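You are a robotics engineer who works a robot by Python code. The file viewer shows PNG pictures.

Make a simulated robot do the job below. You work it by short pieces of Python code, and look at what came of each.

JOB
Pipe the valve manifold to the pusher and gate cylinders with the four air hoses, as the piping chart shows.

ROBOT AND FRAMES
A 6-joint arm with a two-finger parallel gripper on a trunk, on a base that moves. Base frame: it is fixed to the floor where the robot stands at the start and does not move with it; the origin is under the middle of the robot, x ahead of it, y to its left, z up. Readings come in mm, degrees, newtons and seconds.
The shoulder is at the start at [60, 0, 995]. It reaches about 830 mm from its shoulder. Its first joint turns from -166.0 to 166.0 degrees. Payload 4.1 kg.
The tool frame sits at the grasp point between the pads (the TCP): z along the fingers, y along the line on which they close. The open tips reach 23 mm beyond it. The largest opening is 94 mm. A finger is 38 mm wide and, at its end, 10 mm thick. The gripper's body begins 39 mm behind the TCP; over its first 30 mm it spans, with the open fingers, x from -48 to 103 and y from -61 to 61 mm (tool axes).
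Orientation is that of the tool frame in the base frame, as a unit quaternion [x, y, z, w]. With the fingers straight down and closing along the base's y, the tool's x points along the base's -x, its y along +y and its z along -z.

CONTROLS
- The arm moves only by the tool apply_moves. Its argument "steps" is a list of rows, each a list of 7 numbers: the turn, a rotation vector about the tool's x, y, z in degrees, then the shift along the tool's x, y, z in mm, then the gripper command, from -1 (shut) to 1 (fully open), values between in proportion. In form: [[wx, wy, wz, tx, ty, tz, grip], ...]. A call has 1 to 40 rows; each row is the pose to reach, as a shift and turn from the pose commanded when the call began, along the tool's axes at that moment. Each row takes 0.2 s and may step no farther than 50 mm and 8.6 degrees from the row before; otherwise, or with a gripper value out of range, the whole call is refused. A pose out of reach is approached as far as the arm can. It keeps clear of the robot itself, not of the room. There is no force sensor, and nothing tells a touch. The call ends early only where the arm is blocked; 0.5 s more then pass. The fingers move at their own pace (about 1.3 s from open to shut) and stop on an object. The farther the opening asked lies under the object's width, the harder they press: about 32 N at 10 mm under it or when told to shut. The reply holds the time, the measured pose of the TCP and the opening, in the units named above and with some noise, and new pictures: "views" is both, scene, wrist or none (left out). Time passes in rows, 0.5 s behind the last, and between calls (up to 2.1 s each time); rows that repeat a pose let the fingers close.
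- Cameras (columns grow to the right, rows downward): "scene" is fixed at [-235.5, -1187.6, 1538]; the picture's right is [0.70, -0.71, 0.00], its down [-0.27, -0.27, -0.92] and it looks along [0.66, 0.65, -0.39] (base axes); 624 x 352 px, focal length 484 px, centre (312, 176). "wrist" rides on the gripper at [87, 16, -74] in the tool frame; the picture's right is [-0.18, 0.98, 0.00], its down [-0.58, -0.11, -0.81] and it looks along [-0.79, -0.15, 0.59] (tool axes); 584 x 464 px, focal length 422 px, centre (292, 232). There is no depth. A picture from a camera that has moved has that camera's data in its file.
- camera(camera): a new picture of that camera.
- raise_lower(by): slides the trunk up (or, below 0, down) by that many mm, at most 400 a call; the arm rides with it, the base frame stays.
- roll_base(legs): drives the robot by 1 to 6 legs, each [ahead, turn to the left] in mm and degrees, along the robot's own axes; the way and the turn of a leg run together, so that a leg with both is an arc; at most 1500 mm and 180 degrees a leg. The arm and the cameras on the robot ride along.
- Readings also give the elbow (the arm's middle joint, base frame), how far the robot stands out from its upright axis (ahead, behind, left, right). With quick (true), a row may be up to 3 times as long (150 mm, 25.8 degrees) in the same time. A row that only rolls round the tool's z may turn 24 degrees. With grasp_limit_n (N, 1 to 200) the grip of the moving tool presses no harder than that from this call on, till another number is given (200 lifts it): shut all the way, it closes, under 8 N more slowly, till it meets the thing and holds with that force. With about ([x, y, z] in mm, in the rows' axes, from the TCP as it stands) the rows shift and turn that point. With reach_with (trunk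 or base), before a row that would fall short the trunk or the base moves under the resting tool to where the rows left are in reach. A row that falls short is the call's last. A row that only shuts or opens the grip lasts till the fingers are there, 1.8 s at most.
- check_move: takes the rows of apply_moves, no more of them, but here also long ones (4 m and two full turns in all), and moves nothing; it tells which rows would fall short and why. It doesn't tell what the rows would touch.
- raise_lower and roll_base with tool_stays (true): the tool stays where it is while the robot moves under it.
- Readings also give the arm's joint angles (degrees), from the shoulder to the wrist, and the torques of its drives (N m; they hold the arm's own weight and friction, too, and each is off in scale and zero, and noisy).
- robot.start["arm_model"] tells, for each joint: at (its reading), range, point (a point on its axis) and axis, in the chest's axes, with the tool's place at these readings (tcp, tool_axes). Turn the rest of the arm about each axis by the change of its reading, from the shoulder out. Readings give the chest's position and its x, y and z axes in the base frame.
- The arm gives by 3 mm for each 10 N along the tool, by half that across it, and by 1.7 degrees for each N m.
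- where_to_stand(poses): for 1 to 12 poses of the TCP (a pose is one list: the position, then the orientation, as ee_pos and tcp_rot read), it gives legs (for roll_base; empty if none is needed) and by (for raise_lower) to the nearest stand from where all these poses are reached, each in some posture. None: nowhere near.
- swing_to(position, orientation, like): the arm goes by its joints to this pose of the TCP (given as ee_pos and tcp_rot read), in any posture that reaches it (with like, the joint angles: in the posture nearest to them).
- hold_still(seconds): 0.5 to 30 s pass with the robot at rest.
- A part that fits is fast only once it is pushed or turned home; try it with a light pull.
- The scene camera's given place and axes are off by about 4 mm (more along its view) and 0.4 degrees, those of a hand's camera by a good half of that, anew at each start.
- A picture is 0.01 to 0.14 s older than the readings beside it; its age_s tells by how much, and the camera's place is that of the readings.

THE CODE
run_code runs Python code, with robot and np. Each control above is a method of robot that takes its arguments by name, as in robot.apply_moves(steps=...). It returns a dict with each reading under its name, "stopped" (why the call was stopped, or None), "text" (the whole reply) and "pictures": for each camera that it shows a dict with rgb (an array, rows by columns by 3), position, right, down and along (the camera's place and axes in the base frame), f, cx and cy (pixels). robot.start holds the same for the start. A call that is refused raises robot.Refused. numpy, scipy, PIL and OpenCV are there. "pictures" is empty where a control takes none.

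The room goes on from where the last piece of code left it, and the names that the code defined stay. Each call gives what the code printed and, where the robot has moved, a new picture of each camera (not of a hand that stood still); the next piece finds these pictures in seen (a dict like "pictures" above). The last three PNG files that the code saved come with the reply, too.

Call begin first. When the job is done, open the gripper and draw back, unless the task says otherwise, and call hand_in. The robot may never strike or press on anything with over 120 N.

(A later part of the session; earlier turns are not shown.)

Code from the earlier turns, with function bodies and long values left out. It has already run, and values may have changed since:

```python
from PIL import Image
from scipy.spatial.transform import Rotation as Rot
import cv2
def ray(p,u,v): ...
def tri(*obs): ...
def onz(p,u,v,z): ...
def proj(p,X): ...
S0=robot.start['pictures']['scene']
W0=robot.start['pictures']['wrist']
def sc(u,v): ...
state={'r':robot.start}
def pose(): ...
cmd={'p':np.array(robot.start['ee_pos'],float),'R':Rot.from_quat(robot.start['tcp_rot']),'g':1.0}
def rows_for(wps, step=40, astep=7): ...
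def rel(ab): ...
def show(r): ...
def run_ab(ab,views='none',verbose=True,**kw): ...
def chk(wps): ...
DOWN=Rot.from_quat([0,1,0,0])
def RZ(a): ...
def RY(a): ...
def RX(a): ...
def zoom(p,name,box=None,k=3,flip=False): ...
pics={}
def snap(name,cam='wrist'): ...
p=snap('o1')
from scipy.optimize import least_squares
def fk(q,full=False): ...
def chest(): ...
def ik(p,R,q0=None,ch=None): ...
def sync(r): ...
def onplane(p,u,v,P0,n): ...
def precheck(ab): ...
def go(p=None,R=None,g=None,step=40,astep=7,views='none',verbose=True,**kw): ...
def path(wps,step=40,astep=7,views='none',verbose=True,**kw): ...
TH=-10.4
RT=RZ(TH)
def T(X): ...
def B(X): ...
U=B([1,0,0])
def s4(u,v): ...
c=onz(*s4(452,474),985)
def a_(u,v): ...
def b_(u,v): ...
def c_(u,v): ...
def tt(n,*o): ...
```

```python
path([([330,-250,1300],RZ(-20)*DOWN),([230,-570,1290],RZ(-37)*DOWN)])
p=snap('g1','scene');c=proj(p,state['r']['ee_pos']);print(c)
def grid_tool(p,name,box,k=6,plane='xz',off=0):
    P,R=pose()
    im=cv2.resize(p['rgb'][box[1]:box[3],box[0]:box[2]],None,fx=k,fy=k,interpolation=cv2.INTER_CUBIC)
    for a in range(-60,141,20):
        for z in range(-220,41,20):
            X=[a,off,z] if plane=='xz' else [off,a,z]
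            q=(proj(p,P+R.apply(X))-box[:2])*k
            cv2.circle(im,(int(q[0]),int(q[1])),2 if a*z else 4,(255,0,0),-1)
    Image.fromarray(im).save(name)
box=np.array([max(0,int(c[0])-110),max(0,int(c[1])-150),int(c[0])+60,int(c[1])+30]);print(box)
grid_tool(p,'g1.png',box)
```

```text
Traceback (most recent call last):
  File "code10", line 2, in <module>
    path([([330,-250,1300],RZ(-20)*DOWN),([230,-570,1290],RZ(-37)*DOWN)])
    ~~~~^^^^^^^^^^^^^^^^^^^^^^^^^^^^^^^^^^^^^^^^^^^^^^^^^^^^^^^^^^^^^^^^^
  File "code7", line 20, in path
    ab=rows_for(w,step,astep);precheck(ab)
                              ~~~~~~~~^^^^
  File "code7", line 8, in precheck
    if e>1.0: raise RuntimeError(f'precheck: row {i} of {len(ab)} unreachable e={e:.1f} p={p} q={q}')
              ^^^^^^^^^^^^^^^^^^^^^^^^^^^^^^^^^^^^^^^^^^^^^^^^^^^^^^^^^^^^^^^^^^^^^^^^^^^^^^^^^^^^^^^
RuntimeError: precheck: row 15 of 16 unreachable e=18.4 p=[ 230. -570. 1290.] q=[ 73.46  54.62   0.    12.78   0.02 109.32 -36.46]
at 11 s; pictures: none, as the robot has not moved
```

```python
path([([330,-250,1300],RZ(-20)*DOWN),([150,-540,1280],RZ(-30)*DOWN)])
p=snap('g1','scene');c=proj(p,state['r']['ee_pos']);print(c)
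def grid_tool(p,name,box,k=6,plane='xz',off=0):
    P,R=pose()
    im=cv2.resize(p['rgb'][box[1]:box[3],box[0]:box[2]],None,fx=k,fy=k,interpolation=cv2.INTER_CUBIC)
    for a in range(-60,141,20):
        for z in range(-220,41,20):
            X=[a,off,z] if plane=='xz' else [off,a,z]
            q=(proj(p,P+R.apply(X))-box[:2])*k
            cv2.circle(im,(int(q[0]),int(q[1])),2 if a*z else 4,(255,0,0),-1)
    Image.fromarray(im).save(name)
box=np.array([max(0,int(c[0])-110),max(0,int(c[1])-150),int(c[0])+60,int(c[1])+30]);print(box)
grid_tool(p,'g1.png',box)
```

```text
t 14.9 pos [154.3, -543.0, 1277.0] q [0.26, 0.966, 0.004, 0.0] w 93.8 J [80.3, 39.2, 0.0, 41.6, 0.2, 99.7, -50.2] stopped None
[197.33 150.29]
[ 87   0 257 180]
at 15 s; pictures: scene, wrist, g1.png
```

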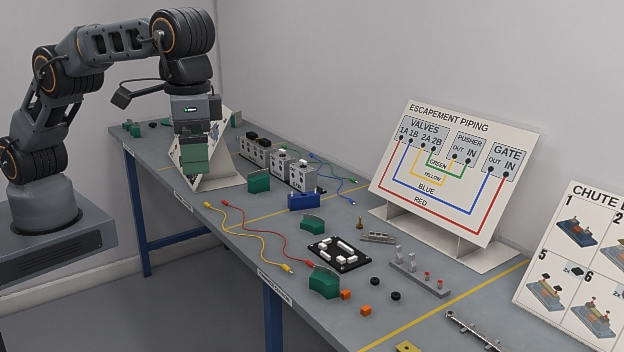

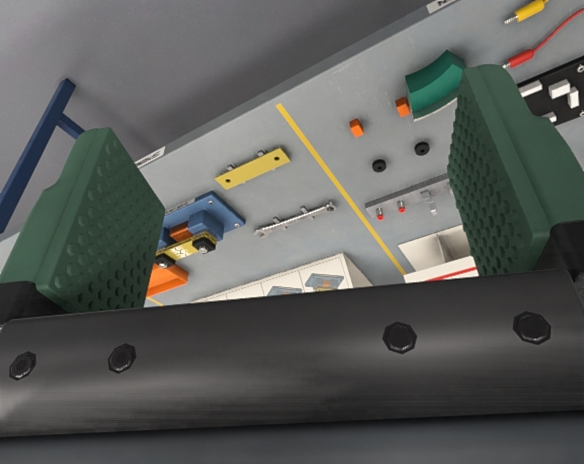

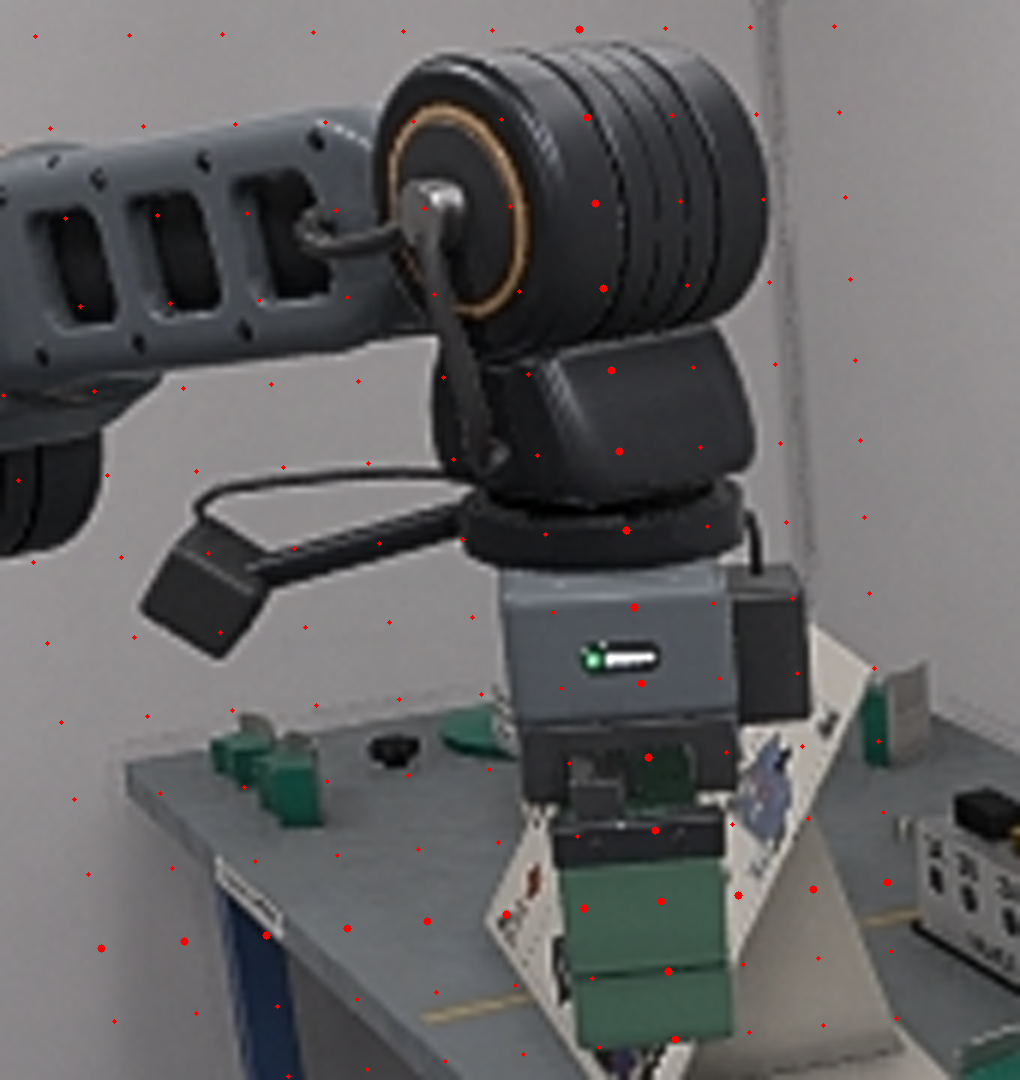

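```python
for i in range(6):
    r=robot.camera(camera='wrist');p=r['pictures']['wrist']
    print({k:v for k,v in r.items() if k in('ee_pos','tcp_rot','time_s')},p['position'],np.round(p['along'],4).tolist(),np.round(p['right'],4).tolist())
print(r['text']);print(r.keys())
for i in range(6):
    r=robot.hold_still(seconds=0.5);print(r['ee_pos'],r['tcp_rot'],r['joint angles'],r['chest position'],r['robot x, y, heading'])
print(T(tri((pics['o5'],140,15),(S0,273,330))[0]))
for uv in [(118,26),(146,25),(129,0),(161,0)]:
    print([T(onplane(pics['o5'],*uv,B([uu,0,0]),U)) for uu in (480,500,520)])
print('edge',T(onz(pics['o5'],100,40,856)),T(onz(pics['o5'],500,33,856)))
```

```text
{} [  87.3 -484.1 1352.3] [0.6116, -0.5228, -0.5939] [0.6529, 0.7574, 0.0057]
{} [  87.3 -484.1 1352.3] [0.6116, -0.5228, -0.5939] [0.6529, 0.7574, 0.0057]
{} [  87.3 -484.1 1352.3] [0.6116, -0.5228, -0.5939] [0.6529, 0.7574, 0.0057]
{} [  87.3 -484.1 1352.3] [0.6116, -0.5228, -0.5939] [0.6529, 0.7574, 0.0057]
{} [  87.3 -484.1 1352.3] [0.6116, -0.5228, -0.5939] [0.6529, 0.7574, 0.0057]
{} [  87.3 -484.1 1352.3] [0.6116, -0.5228, -0.5939] [0.6529, 0.7574, 0.0057]
taken
dict_keys(['stopped', 'text', 'taken', 'pictures'])
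[154.3, -543.2, 1276.9] [0.26, 0.966, 0.002, 0.0] [80.2, 39.0, 0.0, 41.8, 0.1, 99.5, -50.1] [-0.0, 0.4, 1145.7] [-2.4, -2.9, -0.0]
[154.4, -543.2, 1276.8] [0.26, 0.966, 0.002, 0.0] [80.2, 39.0, 0.0, 41.9, 0.1, 99.5, -50.1] [0.1, 0.4, 1145.7] [-2.4, -2.9, -0.0]
[154.4, -543.2, 1276.8] [0.26, 0.966, 0.002, 0.0] [80.2, 39.0, 0.0, 41.9, 0.1, 99.5, -50.1] [0.1, 0.4, 1145.7] [-2.4, -2.9, -0.0]
[154.4, -543.2, 1276.8] [0.26, 0.966, 0.002, 0.0] [80.2, 39.0, 0.0, 41.9, 0.1, 99.5, -50.1] [0.1, 0.4, 1145.7] [-2.4, -2.9, -0.0]
[154.4, -543.2, 1276.8] [0.26, 0.966, 0.002, 0.0] [80.2, 39.0, 0.0, 41.9, 0.1, 99.5, -50.1] [0.1, 0.4, 1145.7] [-2.4, -2.9, -0.0]
[154.4, -543.2, 1276.8] [0.26, 0.966, 0.002, 0.0] [80.2, 39.0, 0.0, 41.9, 0.1, 99.5, -50.1] [0.1, 0.4, 1145.7] [-2.4, -2.9, -0.0]
[ 540.49 -240.22  606.65]
[array([ 480.  , -211.52,  800.14]), array([ 500.  , -227.33,  762.44]), array([ 520.  , -243.13,  724.74])]
[array([ 480.  , -171.35,  797.65]), array([ 500.  , -184.63,  759.8 ]), array([ 520.  , -197.92,  721.94])]
[array([ 480.  , -212.99,  722.55]), array([ 500.  , -228.89,  679.99]), array([ 520.  , -244.78,  637.42])]
[array([ 480.  , -162.98,  722.95]), array([ 500.  , -175.74,  680.41]), array([ 520.  , -188.5 ,  637.88])]
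edge [ 469.54 -218.97  856.  ] [461.9  319.46 856.  ]
at 18 s; pictures: scene, wrist
```

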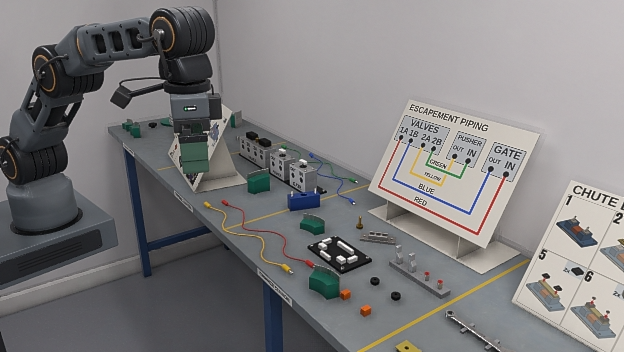

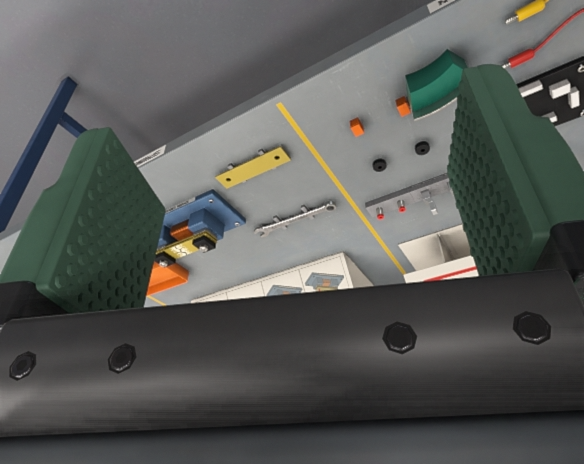

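```python
sync(r)
def settle(s=0.5):
    r=robot.hold_still(seconds=s);sync(r);return r
path([([300,-250,1310],RZ(-15)*DOWN),([330,0,1330],DOWN)])
def rob():
    x,y,h=state['r']['robot x, y, heading'];t=T([x,y,0]);return t[0],t[1],h-TH
def wrap(a): return (a+180)%360-180
def drive_to(u,v,hd=0,back=False,**kw):
    u0,v0,h0=rob();d=np.hypot(u-u0,v-v0);a=np.degrees(np.arctan2(v-v0,u-u0))
    if back: a=wrap(a+180);d=-d
    legs=[[0,float(wrap(a-h0))],[float(d),0],[0,float(wrap(hd-a))]]
    print(legs)
    r=robot.roll_base(legs=legs,**kw);sync(r);print(r['stopped'],rob());return r
r=drive_to(170,130);print(r['text'])
```

```text
t 21.8 pos [326.4, -0.5, 1333.8] q [0.001, 1.0, 0.0, 0.0] w 93.8 J [0.2, -19.0, 0.0, 105.4, -0.1, 93.6, -0.2] stopped None
[[0, 27.398982395719372], [217.46960541325384, 0], [0, -37.79898239571935]]
None (np.float64(173.02801599939082), np.float64(134.13856894761682), -0.09999999999999964)
time_s: 26.8
ee_pos: [514.8, 42.9, 1331.1]
tcp_rot: [0.09, 0.996, 0.0, 0.0]
grip_width: 93.8
joint angles: [0.1, -18.9, 0.0, 105.4, 0.0, 93.5, -0.1]
joint torques: [-1.64, -5.02, 0.42, -7.02, 0.02, 0.11, -0.01]
elbow: [185.0, 101.5, 1450.8]
trunk travel left (down, up): [-575.0, 15.0]
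robot x, y, heading: [194.4, 100.7, -10.5]
stands out: [375.0, 256.0, 268.0, 268.0]
chest position: [192.8, 102.4, 1145.3]
chest axes: [[0.9841, -0.1775, 0.0001], [0.1775, 0.9841, -0.0001], [0.0, 0.0001, 1.0]]
at 27 s; pictures: scene, wrist
```

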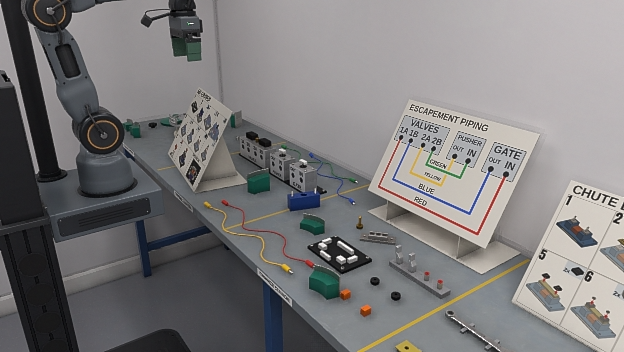

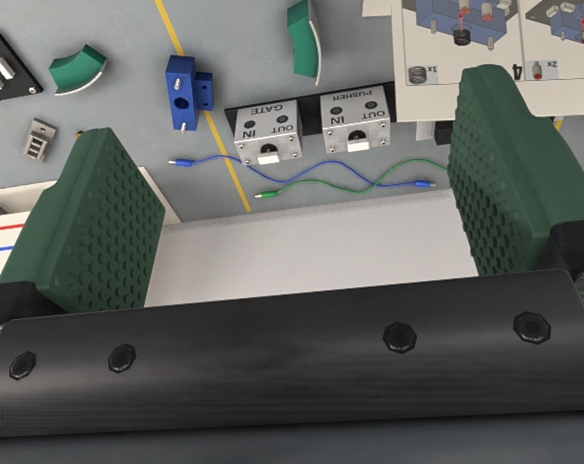

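```python
def RTool(yaw=0,pitch=0,roll=0):
    # pitch>0: fingers lean toward tool -x (view side) ; roll about tool x
    return RT*RZ(yaw)*DOWN*RY(-pitch)*RX(roll)
def boxpts(lo,hi,s=10):
    ax=[np.linspace(l,h,max(2,int(np.ceil((h-l)/s))+1)) for l,h in zip(lo,hi)]
    G=np.stack(np.meshgrid(*ax,indexing='ij'),-1).reshape(-1,3)
    m=np.any((G==np.array(lo))|(G==np.array(hi)),1);return G[m]
def cylpts(r,z0,z1,n=20,s=12):
    a=np.linspace(0,2*np.pi,n,endpoint=False)
    return np.array([[r*np.cos(t),r*np.sin(t),z] for z in np.linspace(z0,z1,max(2,int((z1-z0)/s)+1)) for t in a])
HAND={'body':boxpts([-29,-52,-97],[29,52,-39]),'ebox':boxpts([-48,-25,-92],[-27,25,-52]),'j7':cylpts(44,-148,-97),
      'cam':np.r_[boxpts([80,-2,-103],[115,34,-60]),boxpts([30,0,-120],[100,24,-85])]}
def robot_pts(p,R,q,w,ch=None):
    cp,cR=chest() if ch is None else ch
    out={k:p+R.apply(v) for k,v in HAND.items()}
    out['fing']=p+R.apply(np.r_[boxpts([-19,w/2,0],[19,w/2+11,23],6),boxpts([-19,-w/2-11,0],[19,-w/2,23],6),boxpts([-20,w/2,-39],[20,w/2+16,0],8),boxpts([-20,-w/2-16,-39],[20,-w/2,0],8)])
    _,_,pts=fk(q,True);pts=[cp+cR@x for x in pts]
    sh,el,fa,wr=pts[1],pts[3],pts[4],pts[5]
    d=(wr-fa)/np.linalg.norm(wr-fa);zt=R.apply([0,0,1]);ax=np.cross(d,zt)
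    if np.linalg.norm(ax)<1e-3: ax=np.cross(d,[0,0,1])
    ax/=np.linalg.norm(ax);n=np.cross(d,ax)
    out['wrist']=wr+cylpts(37,-50,50)@np.array([d,n,ax])
    out['fore']=wr+boxpts([-330,-31,-38],[0,31,38],12)@np.array([d,n,ax])
    d2=(el-sh)/np.linalg.norm(el-sh);a2=np.cross(d2,el-wr);a2/=np.linalg.norm(a2);n2=np.cross(d2,a2)
    out['upper']=sh+boxpts([0,-42,-50],[314,42,50],16)@np.array([d2,n2,a2])
    out['elbow']=el+cylpts(52,-60,60)@np.array([d2,n2,a2])
    return out
OBS={}
def addbox(n,lo,hi,R=None,o=(0,0,0)):
    OBS[n]=(np.array(lo,float),np.array(hi,float),Rot.identity() if R is None else R,np.array(o,float))
def sdf(n,X):
    lo,hi,R,o=OBS[n];L=R.inv().apply(X-o);d=np.maximum(lo-L,L-hi)
    return np.linalg.norm(np.maximum(d,0),axis=1)+np.minimum(d.max(1),0)
addbox('table',[465,-2000,800],[1068,1200,856])
addbox('wall',[1068,-2000,0],[1200,1200,2500])
addbox('gate',[805,-6,856],[856,90,938]);addbox('push',[805,124,856],[856,220,938]);addbox('valv',[805,254,856],[856,460,938])
addbox('knobs',[820,24,938],[840,190,964]);addbox('sol',[815,276,938],[850,435,962])
addbox('gblk',[660,92,856],[748,138,926]);addbox('bblk',[705,-92,856],[806,-22,922])
addbox('board',[-3,0,-308],[3,440,0],RZ(-7.8)*RY(30),[660,197,1120])
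addbox('esup',[-165,40,-262],[25,400,-200],RZ(-7.8),[660,197,1120])
addbox('chart',[880,-800,856],[1060,-215,1200])
def clear(p,R,q,w,ch=None,skip=()):
    P=robot_pts(p,R,q,w,ch);res=[]
    for k,X in P.items():
        Xt=T(X)
        for n in OBS:
            if (k,n) in skip: continue
            res.append((round(float(sdf(n,Xt).min()),1),k,n))
    res.sort();return res
def precheck(ab,margin=8,skip=(),verbose=False):
    q=np.array(state['r']['joint angles'],float);worst=(1e9,)
    for i,(p,R,g) in enumerate(ab):
        q,e=ik(p,R,q)
        if e>1.0: raise RuntimeError(f'precheck: row {i} of {len(ab)} unreachable e={e:.1f} p={T(p)} q={q}')
        w=state['r']['grip_width'] if g==cmd['g'] else max(state['r']['grip_width'],47*(g+1))
        c=clear(p,R,q,w,skip=skip)[0]
        if c<worst: worst=c+(i,)
    print('  clearance',worst)
    if worst[0]<margin: raise RuntimeError('precheck: clearance')
    return q
def mv(wps,step=40,astep=7,margin=8,skip=(),resync=True,wait=0.5,dry=False,**kw):
    # waypoints in bench frame: (uvz, R or None, g)
    if resync: cmd['p'],cmd['R']=pose()
    w=[];R=cmd['R'];g=cmd['g']
    for x in wps:
        R=x[1] if len(x)>1 and x[1] is not None else R
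        g=x[2] if len(x)>2 else g
        w.append((B(x[0]),R,g))
    ab=rows_for(w,step,astep);precheck(ab,margin,skip)
    if dry: return
    run_ab(ab,verbose=False,**kw)
    if wait:
        state['r']=robot.hold_still(seconds=wait)
    st()
def st():
    r=state['r'];p,R=pose()
    print('t',r['time_s'],'uvz',T(p),'err',T(p)-T(cmd['p']),'aerr',np.degrees((cmd['R'].inv()*R).as_rotvec()),'w',r['grip_width'],'J',r['joint angles'],'chest z',r['chest position'][2])
meta={}
def snap(name,cam='wrist'):
    r=robot.camera(camera=cam);pics[name]=r['pictures'][cam];meta[name]=state['r'];return pics[name]
settle()
mv([([560,40,1200],RTool(0)),([700,40,1020],RTool(0))])
zoom(snap('c1'),'c1.png',k=2,flip=True)
mv([([730,70,1020],RTool(60))])
zoom(snap('c2'),'c2.png',k=2,flip=True)
```

```text
clearance (71.0, 'fing', 'gblk', 10)
t 30.5 uvz [ 699.69   37.12 1021.  ] err [-0.31 -2.88  1.  ] aerr [ 0.09 -0.24  0.27] w 93.8 J [12.1, 32.5, 0.0, 98.0, 0.0, 49.4, -11.6] chest z 1145.3
  clearance (44.8, 'fing', 'knobs', 8)
t 33.3 uvz [ 730.06   72.18 1019.  ] err [ 0.06  2.18 -1.  ] aerr [-0.35  0.22  0.06] w 93.8 J [7.4, 36.7, 0.0, 91.1, -0.2, 52.6, -67.1] chest z 1145.3
at 33 s; pictures: scene, wrist, c1.png, c2.png
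```

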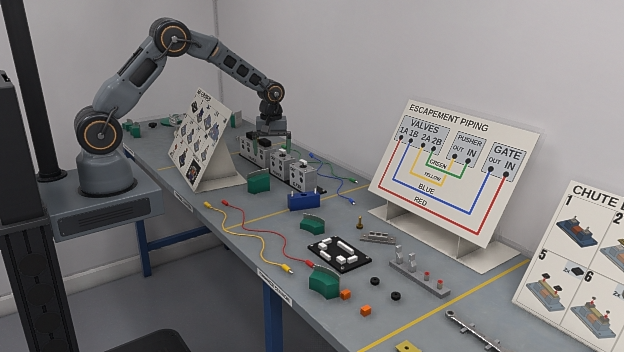

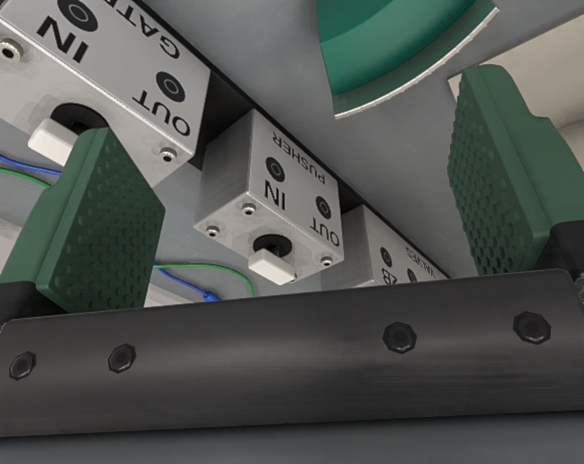

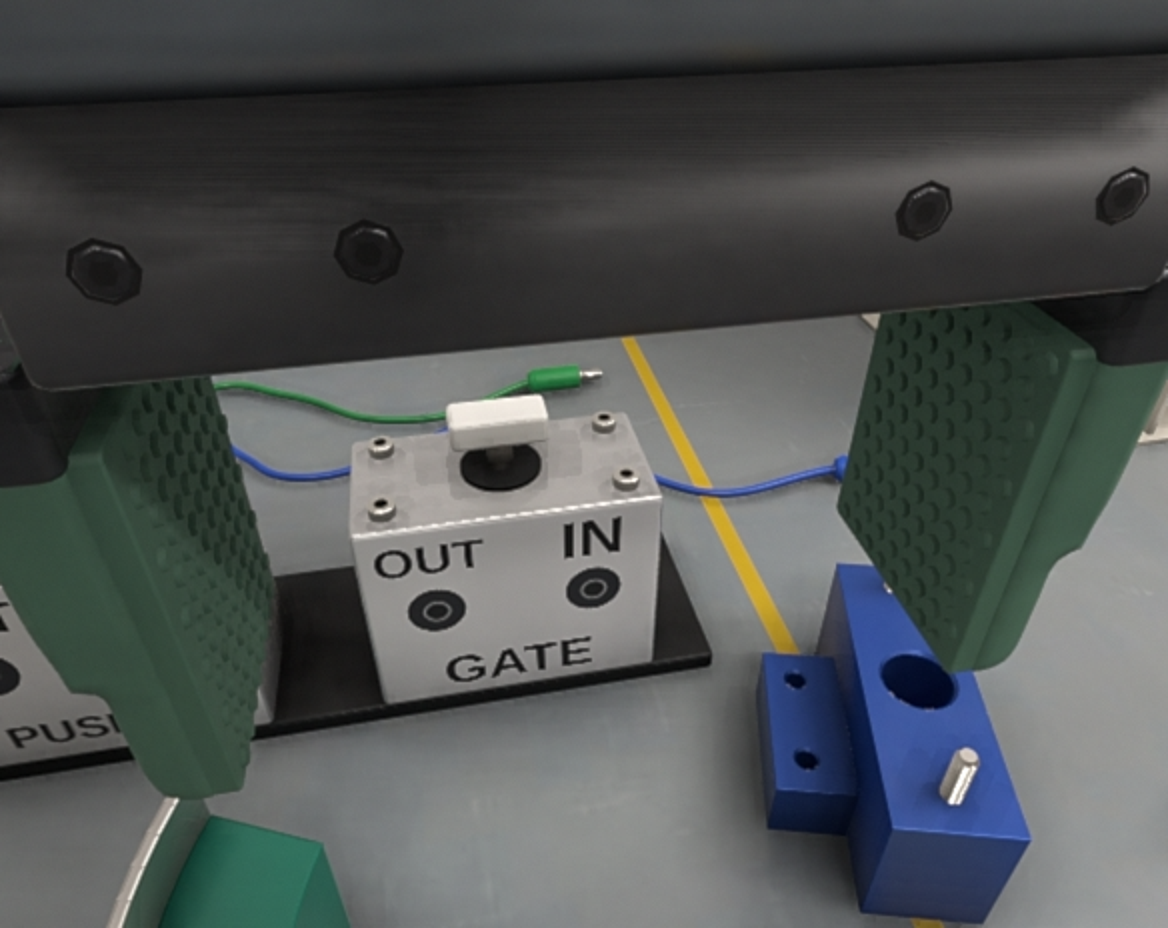

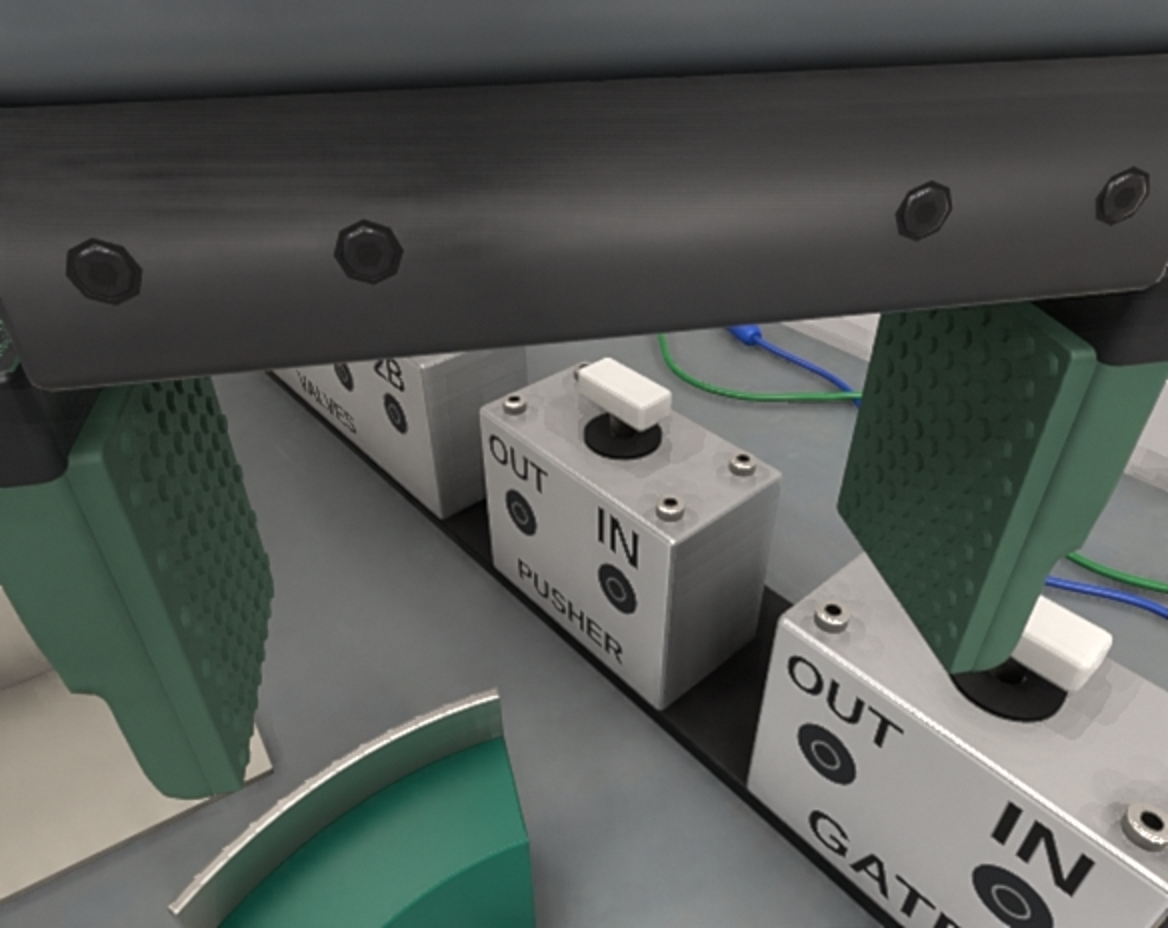

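```python
def tryv(n,p,R):
    try:
        mv([(p,R)],margin=15);snap(n)
    except RuntimeError as e: print(n,e)
tryv('c3',[745,110,1030],RTool(55,15))
tryv('c4',[735,90,1010],RTool(15,0))
tryv('c5',[740,40,1000],RTool(0,0))
tryv('c6',[760,30,1020],RTool(-55,0))
tryv('c7',[800,50,1030],RTool(-100,0))
def sheet(names,fn,k=1,h=310,flip=True):
    ims=[pics[n]['rgb'][:h][::-1,::-1] if flip else pics[n]['rgb'][:h] for n in names]
    if len(ims)%2: ims.append(np.zeros_like(ims[0]))
    im=np.vstack([np.hstack(ims[i:i+2]) for i in range(0,len(ims),2)])
    Image.fromarray(cv2.resize(im,None,fx=k,fy=k,interpolation=cv2.INTER_CUBIC)).save(fn)
sheet([n for n in ['c3','c4','c5','c6','c7'] if n in pics],'s.png',1.3)
```

```text
clearance (44.7, 'fing', 'knobs', 0)
t 34.8 uvz [ 745.33  109.75 1031.9 ] err [ 0.33 -0.25  1.9 ] aerr [ 0.14 -0.21 -0.12] w 93.8 J [7.7, 34.2, 0.0, 94.5, 18.9, 45.7, -75.1] chest z 1145.3
  clearance (45.7, 'fing', 'knobs', 2)
t 37.1 uvz [ 734.92   91.16 1008.4 ] err [-0.08  1.16 -1.6 ] aerr [0.22 0.12 0.13] w 93.8 J [5.2, 38.0, 0.0, 90.9, -0.1, 51.1, -19.8] chest z 1145.3
  clearance (51.0, 'fing', 'gblk', 2)
t 38.6 uvz [739.99  40.24 999.7 ] err [-0.01  0.24 -0.3 ] aerr [-0.01 -0.11 -0.19] w 93.8 J [10.8, 40.9, 0.0, 87.5, -0.1, 51.6, -10.7] chest z 1145.3
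  clearance (30.6, 'fing', 'knobs', 5)
t 41.0 uvz [ 760.76   31.24 1019.9 ] err [ 0.76  1.24 -0.1 ] aerr [0.03 0.25 0.1 ] w 93.8 J [11.5, 42.6, 0.0, 80.4, 0.1, 57.3, 43.8] chest z 1145.3
  clearance (34.2, 'fing', 'knobs', 0)
t 43.4 uvz [ 800.    47.9 1031.9] err [-0.  -2.1  1.9] aerr [ 0.32 -0.06  0.12] w 93.8 J [9.1, 48.5, 0.0, 67.9, 0.1, 63.9, 91.2] chest z 1145.3
at 43 s; pictures: scene, wrist, s.png
```

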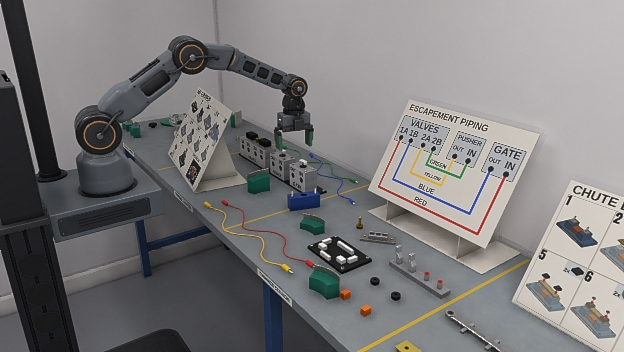

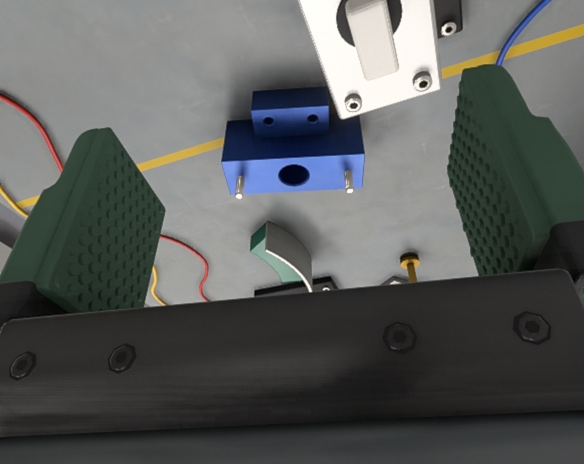

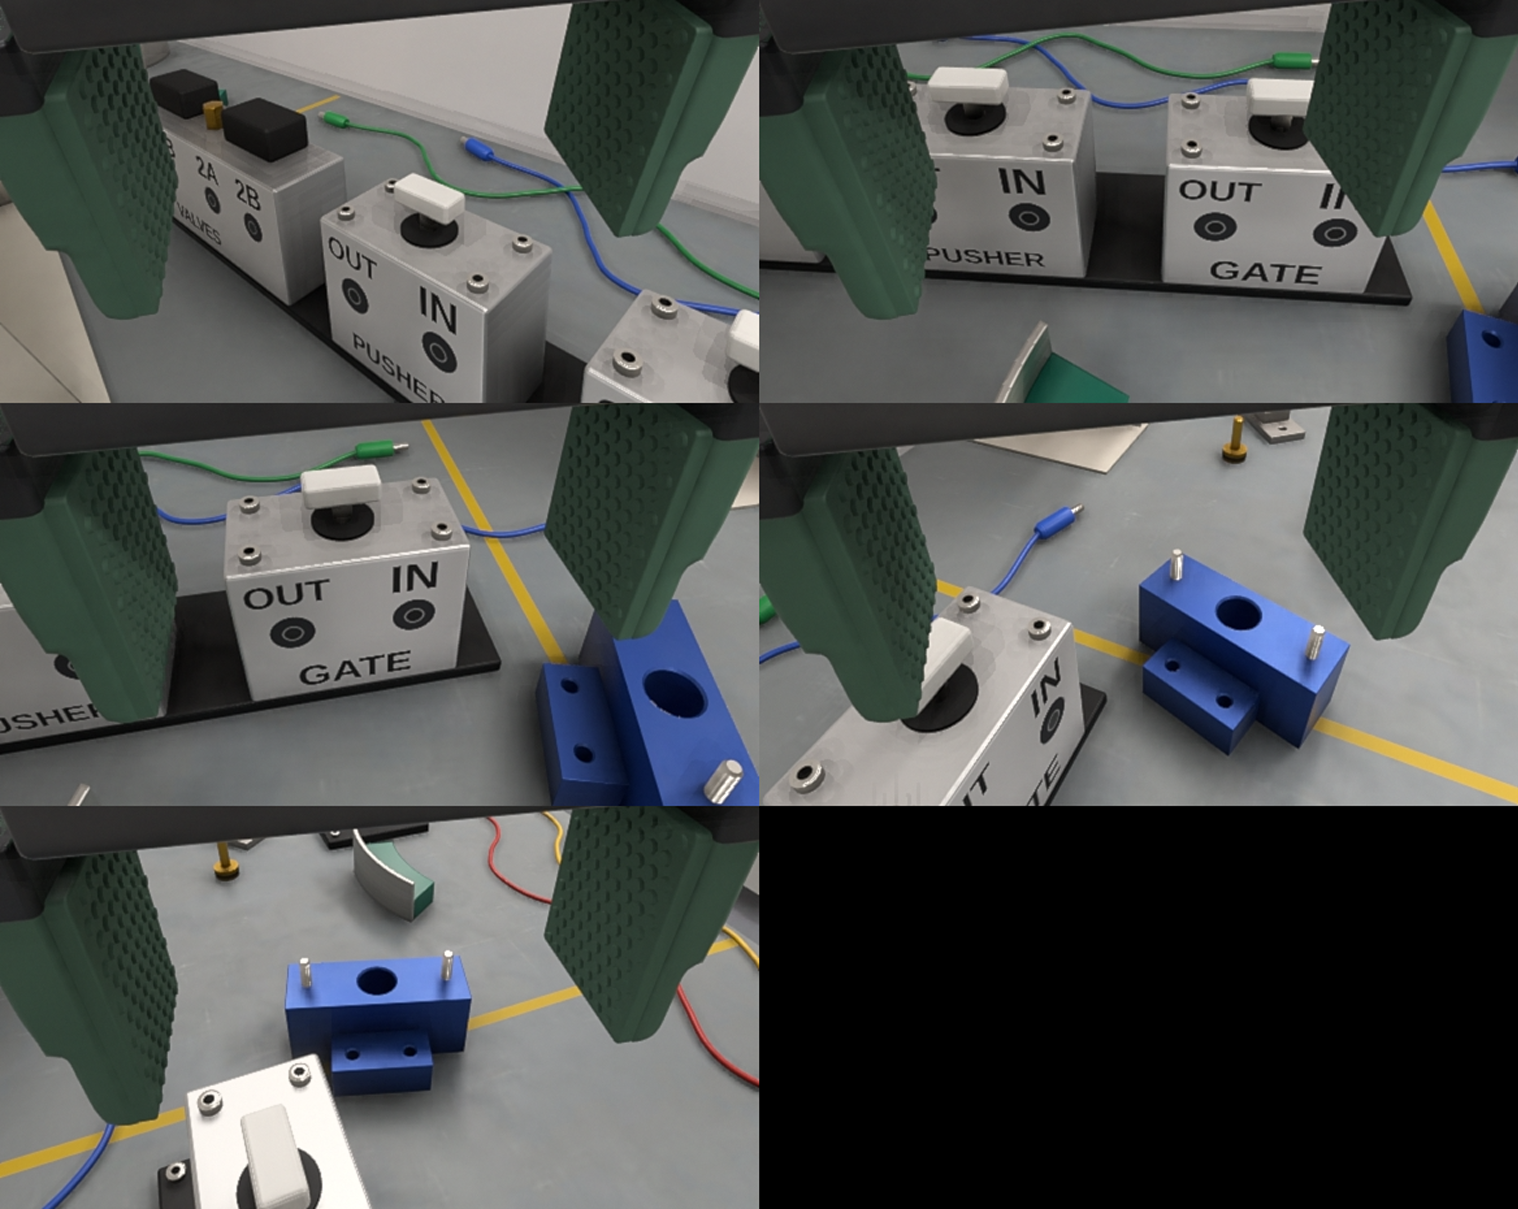

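```python
tryv('c8',[815,120,1040],RTool(-125,-10))
tryv('c9',[820,60,1040],RTool(-165,-28))
tryv('c10',[790,-20,1040],RTool(-60,0))
tryv('c11',[780,-10,1040],RTool(30,0))
tryv('c12',[800,0,1030],RTool(95,0))
sheet([n for n in ['c8','c9','c11','c12'] if n in pics],'s.png',1.3)
def sh(n,X,Y,k=1.3,h=310): return (pics[n],584-(X%(584*k))/k,h-(Y%(h*k))/k)
F={}
F['gFL']=tt('gFL',sh('c5',248,551),sh('c4',1191,145),sh('c3',628,357),sh('c6',806,773))
F['gFR']=tt('gFR',sh('c5',442,527),sh('c6',1040,626),sh('c7',300,1073))
F['gBR']=tt('gBR',sh('c5',422,482),sh('c6',968,600),sh('c7',209,1101))
F['gBL']=tt('gBL',sh('c5',249,502),sh('c4',1190,98),sh('c3',665,304))
F['pFR']=tt('pFR',sh('c4',1053,140),sh('c3',478,280))
F['pBR']=tt('pBR',sh('c4',1067,93),sh('c3',522,241))
F['GI']=tt('GI',sh('c5',413,614),sh('c4',1335,232),sh('c6',1052,720))
F['GO']=tt('GO',sh('c5',292,632),sh('c4',1215,226))
F['PI']=tt('PI',sh('c3',439,352),sh('c4',1029,217))
```

```text
clearance (46.4, 'fing', 'knobs', 0)
t 45.1 uvz [ 815.32  122.29 1040.1 ] err [0.32 2.29 0.1 ] aerr [-0.24  0.06 -0.41] w 93.8 J [4.2, 46.3, 0.0, 70.7, 10.1, 58.0, 115.7] chest z 1145.3
  clearance (47.8, 'fing', 'knobs', 5)
t 47.5 uvz [ 817.13   57.04 1040.  ] err [-2.87 -2.96  0.  ] aerr [0.09 0.05 0.25] w 93.8 J [11.3, 38.8, 0.0, 87.6, 24.3, 30.3, 135.6] chest z 1145.3
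  clearance (51.5, 'fing', 'knobs', 0)
t 51.6 uvz [ 791.06  -19.72 1037.1 ] err [ 1.06  0.28 -2.9 ] aerr [-0.09  0.07 -0.35] w 93.8 J [15.8, 49.0, 0.0, 65.7, 0.1, 65.4, 44.2] chest z 1145.3
  clearance (50.4, 'fing', 'knobs', 0)
t 55.0 uvz [ 778.67   -9.29 1042.5 ] err [-1.33  0.71  2.5 ] aerr [-0.11 -0.02  0.26] w 93.8 J [15.1, 45.9, 0.0, 70.5, 0.1, 63.7, -44.5] chest z 1145.3
  clearance (43.3, 'fing', 'knobs', 9)
t 57.9 uvz [ 800.49    0.92 1028.  ] err [ 0.49  0.92 -2.  ] aerr [-0.08  0.08  0.19] w 93.8 J [13.6, 50.8, 0.0, 64.2, -0.1, 64.9, -108.1] chest z 1145.3
gFL [846.3   79.62 917.04] [4.21, 3.88, 7.32, 12.74]
gFR [813.62   4.45 939.49] [0.96, 0.86, 0.63]
gBR [846.     4.5  939.18] [1.02, 0.8, 0.61]
gBL [854.63  78.74 933.65] [0.58, 0.78, 0.61]
pFR [819.78 135.72 934.39] [0.36, 0.36]
pBR [851.3  135.41 935.96] [0.58, 0.58]
GI [803.18  17.57 905.9 ] [0.6, 0.88, 0.79]
GO [806.03  66.22 902.4 ] [0.6, 0.6]
PI [810.83 148.32 895.82] [0.49, 0.49]
at 58 s; pictures: scene, wrist, s.png
```

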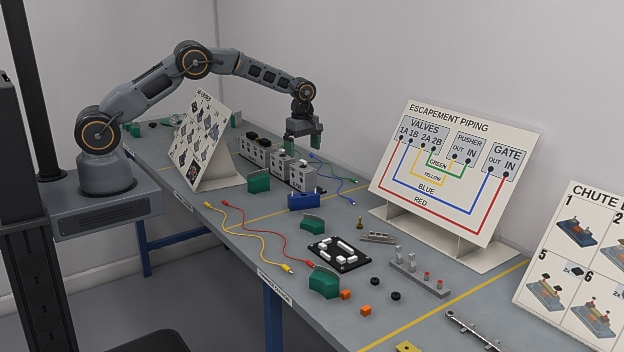

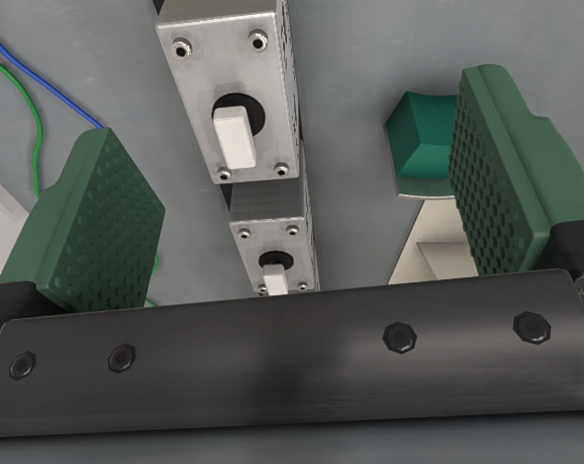

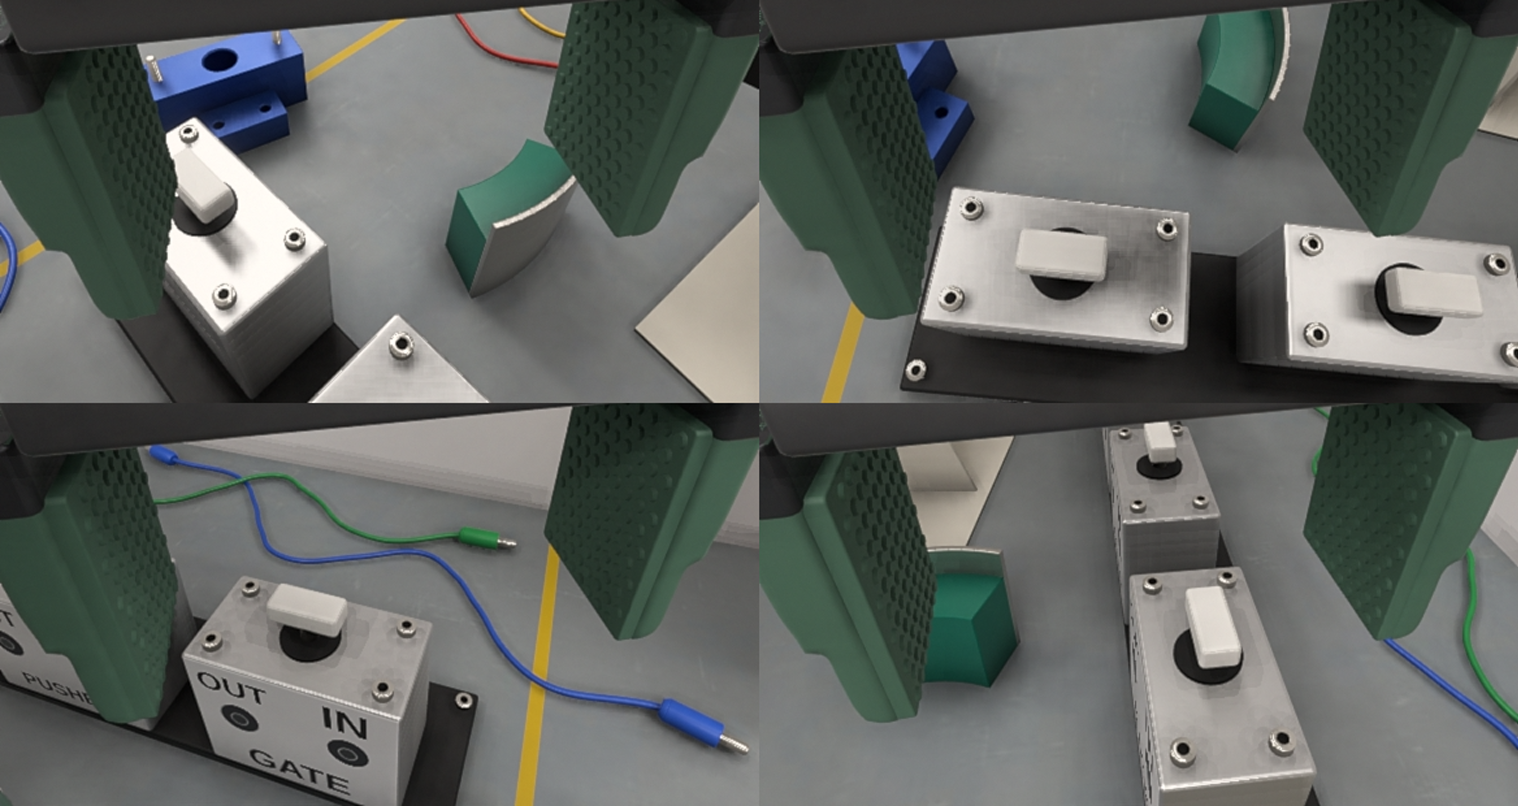

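```python
from scipy import ndimage as ndi
F={'gFR':[814,4.5,939.5],'gBR':[846,4.5,939.5],'gFL':[814,79,939.5],'gBL':[846,79,939.5],
   'pFR':[814,134.5,939.5],'pBR':[846,134.5,939.5],'pFL':[814,209,939.5],'pBL':[846,209,939.5],
   'GI':[804,17,905],'GO':[804,67,905],'PI':[804,147,905],'PO':[804,197,905]}
def gray(p): return p['rgb'].astype(float).mean(2)
def detect(p,X,kind,rad=9):
    c=proj(p,B(X));dist=np.linalg.norm(B(X)-p['position']);s=p['f']/dist
    if (B(X)-p['position'])@p['along']<0 or not(6<c[0]<578 and 6<c[1]<290): return None
    K=4;h=int(rad+ (12 if kind=='port' else 6)*s*1.3)
    x0,y0=max(0,int(c[0])-h),max(0,int(c[1])-h)
    rgb=p['rgb'][y0:int(c[1])+h,x0:int(c[0])+h].astype(np.float32)
    g=cv2.resize(rgb.mean(2),None,fx=K,fy=K,interpolation=cv2.INTER_CUBIC)
    best=None
    for th in ([85,75] if kind=='port' else [75,60,90]):
        m=g<th
        if kind=='port': m=ndi.binary_fill_holes(m)
        L,n=ndi.label(m)
        for i in range(1,n+1):
            ys,xs=np.nonzero(L==i)
            if ys.min()==0 or xs.min()==0 or ys.max()==g.shape[0]-1 or xs.max()==g.shape[1]-1 or len(xs)<20: continue
            ev=np.linalg.eigvalsh(np.cov(xs,ys));D=4*np.sqrt(ev[1])/K/s;fill=len(xs)/(4*np.pi*np.sqrt(ev[0]*ev[1]))
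            cc=np.array([x0+(xs.mean()+.5)/K,y0+(ys.mean()+.5)/K]);d=np.linalg.norm(cc-c)
            ok=(14<D<23 and fill>.97) if kind=='port' else (2.2<D<5.5 and fill>.93 and ev[0]/ev[1]>.15)
            if ok and d<rad and (best is None or d<best[0]): best=(d,cc,D)
        if best: return best[1]
    return None
views=['c%d'%i for i in range(1,13)]
obs=[]
for n in views:
    for k,X in F.items():
        c=detect(pics[n],X,'port' if k.isupper() else 'screw')
        if c is not None: obs.append((n,k,c))
print(len(obs))
def corr(p,x,dx=None):
    C=np.array([p['right'],p['down'],p['along']]).T
    u_,_,vt=np.linalg.svd(C);C=u_@vt
    pos=np.array(p['position'])+C@x[:3];C2=C@Rot.from_rotvec(np.radians(x[3:6])).as_matrix()
    if dx is not None:
        pos=pos+dx[:3];C2=Rot.from_rotvec(np.radians(dx[3:])).as_matrix()@C2
    q=dict(p);q.update(position=pos,right=C2[:,0],down=C2[:,1],along=C2[:,2])
    if len(x)>6: q['f']=p['f']*(1+x[6]/100)
    return q
def bundle(obs,F,sp=0.5,sa=0.15,fitf=False,x0=None,verbose=True):
    vs=sorted({o[0] for o in obs});ks=[k for k in F if any(o[1]==k for o in obs)]
    def un(z): return z[:7],z[7:7+3*len(ks)].reshape(-1,3),z[7+3*len(ks):].reshape(-1,6)
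    def f(z):
        x,P,D=un(z);cs={n:corr(pics[n],x,D[i]) for i,n in enumerate(vs)}
        r=[(proj(cs[n],B(P[ks.index(k)]))-c)/0.3 for n,k,c in obs]
        return np.r_[np.ravel(r),(D/np.array([sp]*3+[sa]*3)).ravel(),x[:3]/2.5,x[3:6]/0.3,x[6]/(2 if fitf else 1e-3),((P-np.array([F[k] for k in ks]))/20).ravel()]
    z0=np.r_[np.zeros(7),np.ravel([F[k] for k in ks]),np.zeros(6*len(vs))]
    s=least_squares(f,z0,loss='soft_l1',f_scale=2)
    x,P,D=un(s.x);cov=np.linalg.inv(s.jac.T@s.jac);sd=np.sqrt(np.diag(cov))
    res=s.fun[:2*len(obs)].reshape(-1,2)*.3
    if verbose:
        print('mount',x,'+-',sd[:7],'rms',np.sqrt((res**2).mean()))
        for i,k in enumerate(ks): print(k,P[i],sd[7+3*i:10+3*i],sum(o[1]==k for o in obs))
        for i,n in enumerate(vs): print(n,D[i],sum(o[0]==n for o in obs))
        print('bad',[(o[0],o[1],r_.round(1).tolist()) for o,r_ in zip(obs,res) if np.abs(r_).max()>0.8])
    return x,dict(zip(ks,P)),dict(zip(vs,D))
x,P,D=bundle(obs,F,fitf=True)
```

```text
67
mount [ 0.92 -0.62  1.54  0.3  -0.12  0.28  0.15] +- [0.5  1.17 1.09 0.12 0.16 0.13 0.46] rms 0.7012899893280579
gFR [814.56   3.95 937.66] [0.35 0.31 1.59] 8
gBR [846.67   4.06 937.58] [0.45 0.35 1.6 ] 8
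gFL [814.24  78.09 937.78] [0.36 0.3  1.57] 9
gBL [846.32  78.22 937.7 ] [0.44 0.34 1.58] 8
pFR [813.93 134.26 937.68] [0.44 0.47 1.58] 7
pBR [846.05 134.35 937.66] [0.53 0.51 1.59] 5
pFL [813.63 208.28 937.76] [0.62 0.86 1.61] 4
pBL [845.69 209.43 936.84] [0.79 1.15 1.7 ] 3
GI [805.75  16.03 899.65] [0.39 0.31 1.7 ] 5
GO [805.39  66.1  899.86] [0.43 0.3  1.72] 5
PI [805.25 146.18 899.49] [0.69 0.65 1.81] 3
PO [806.35 198.08 897.61] [2.57 3.32 3.81] 2
c1 [ 0.36  0.2  -0.67  0.22  0.14 -0.06] 7
c10 [-0.14 -0.14  0.   -0.04  0.04 -0.03] 1
c11 [ 0.58 -0.02 -0.22 -0.03 -0.11 -0.06] 6
c12 [-0.26  0.27 -0.01 -0.01  0.09  0.09] 8
c2 [ 0.06 -0.31  0.09 -0.02 -0.11 -0.11] 8
c3 [-0.25  0.23  0.22  0.1   0.01  0.1 ] 8
c4 [-0.44 -0.21 -0.18 -0.06  0.12 -0.02] 7
c5 [-0.22 -0.12  0.17 -0.06  0.04 -0.04] 6
c6 [ 0.13 -0.06  0.27 -0.09 -0.05  0.06] 3
c7 [-0.04 -0.01  0.01 -0.    0.01 -0.  ] 2
c8 [ 0.26  0.19 -0.    0.07 -0.08  0.02] 4
c9 [-0.01 -0.01  0.24 -0.03  0.01  0.  ] 7
bad [('c1', 'pFR', [-2.4, 5.7]), ('c2', 'pBL', [-3.2, 3.9])]
at 58 s; pictures: none, as the robot has not moved
```

```python
obs=[o for o in obs if (o[0],o[1]) not in [('c1','pFR'),('c2','pBL')]]
F.update({k:list(v) for k,v in P.items()})
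XM,PF,DD=bundle(obs,F,sp=0.4,sa=0.12)
def cam(n): return corr(pics[n],XM)
mv([([700,-20,1100],RTool(30)),([600,-200,1080],RTool(-50)),([560,-260,1020],RTool(-90))])
snap('r1')
mv([([560,-310,950],RTool(-90))]);snap('r2')
sheet(['r1','r2'],'s.png',1.4)
```

```text
mount [ 0.9  -0.91  2.02  0.25 -0.11  0.25  0.  ] +- [0.45 1.03 0.76 0.11 0.14 0.11 0.  ] rms 0.06892767249516946
gFR [814.64   4.02 937.63] [0.29 0.25 1.36] 8
gBR [846.71   4.16 937.57] [0.37 0.29 1.36] 8
gFL [814.26  78.12 937.74] [0.3  0.25 1.35] 9
gBL [846.3   78.25 937.7 ] [0.38 0.28 1.36] 8
pFR [813.97 134.06 937.83] [0.38 0.39 1.35] 6
pBR [846.01 134.23 937.76] [0.46 0.43 1.37] 5
pFL [813.6  207.96 937.95] [0.54 0.71 1.38] 4
pBL [845.61 208.29 937.81] [0.69 0.88 1.43] 2
GI [805.86  16.07 899.57] [0.34 0.26 1.47] 5
GO [805.51  66.16 899.73] [0.39 0.25 1.48] 5
PI [805.33 146.1  899.58] [0.64 0.57 1.59] 3
PO [805.47 196.66 899.08] [2.42 3.12 3.54] 2
c1 [-0.18  0.31 -0.3   0.12  0.15  0.06] 6
c10 [-0.07 -0.09  0.01 -0.03  0.02 -0.02] 1
c11 [ 0.57 -0.02 -0.13 -0.03 -0.12 -0.05] 6
c12 [-0.26  0.26 -0.05  0.    0.07  0.08] 8
c2 [ 0.29 -0.32  0.09 -0.05 -0.1  -0.09] 7
c3 [-0.19  0.25  0.11  0.14 -0.    0.02] 8
c4 [-0.25 -0.25 -0.21 -0.02  0.11 -0.08] 7
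c5 [-0.17 -0.12  0.18 -0.05  0.02 -0.04] 6
c6 [ 0.18 -0.05  0.28 -0.08 -0.07  0.05] 3
c7 [ 0.01 -0.    0.01 -0.    0.    0.  ] 2
c8 [ 0.18  0.04 -0.19  0.07 -0.08  0.03] 4
c9 [-0.02  0.    0.2  -0.02  0.01  0.01] 7
bad []
  clearance (48.7, 'fing', 'knobs', 0)
t 64.8 uvz [ 561.79 -260.67 1020.2 ] err [ 1.79 -0.67  0.2 ] aerr [-0.07  0.09 -0.01] w 93.8 J [50.4, 38.7, 0.0, 87.7, 0.0, 53.7, 39.8] chest z 1145.3
  clearance (71.0, 'fing', 'table', 2)
t 66.3 uvz [ 559.97 -311.74  949.8 ] err [-0.03 -1.74 -0.2 ] aerr [-0.07  0.09 -0.01] w 93.8 J [54.0, 52.3, 0.0, 75.9, 0.0, 51.8, 36.1] chest z 1145.3
at 66 s; pictures: scene, wrist, s.png
```

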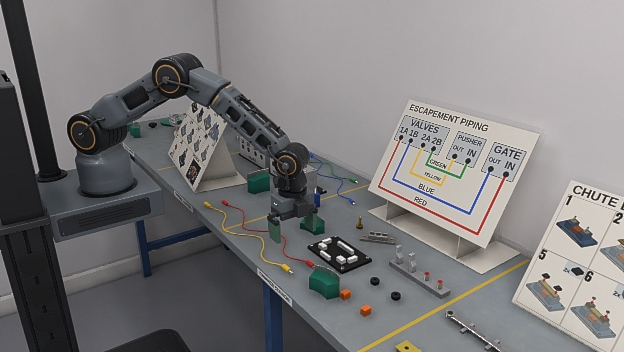

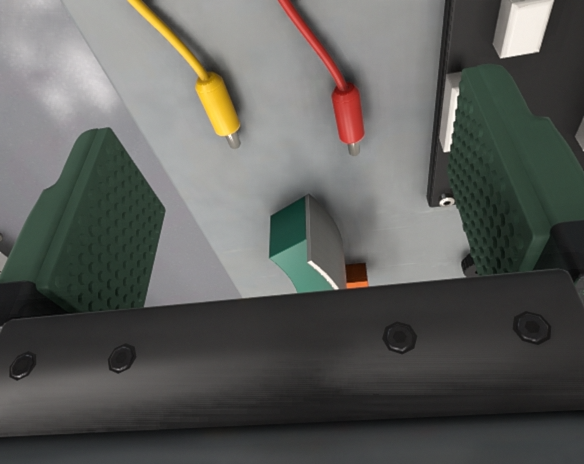

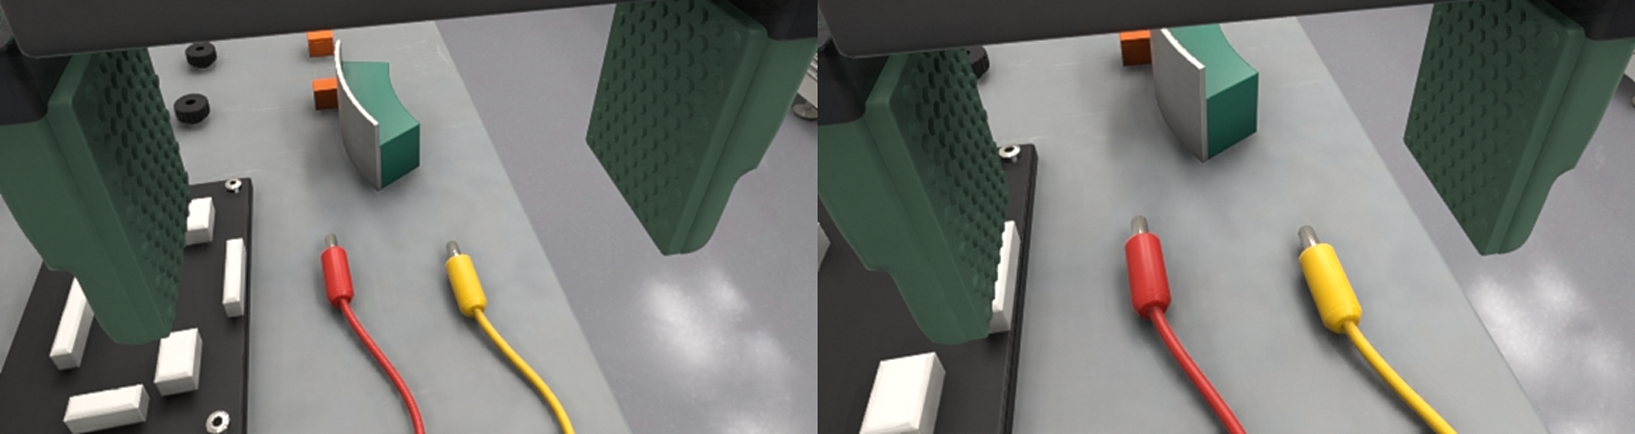

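```python
mv([([520,-320,960],RTool(-20))]);snap('r3')
zoom(pics['r3'],'a.png',box=(150,0,460,200),k=4)
zoom(pics['r2'],'b.png',box=(180,50,400,180),k=6)
```

```text
clearance (71.7, 'fing', 'table', 0)
t 69.1 uvz [ 518.64 -320.85  961.1 ] err [-1.36 -0.85  1.1 ] aerr [ 0.3  -0.2  -0.27] w 93.8 J [57.9, 48.0, 0.0, 82.0, -0.2, 49.6, -37.8] chest z 1145.3
at 69 s; pictures: scene, wrist, a.png, b.png
```

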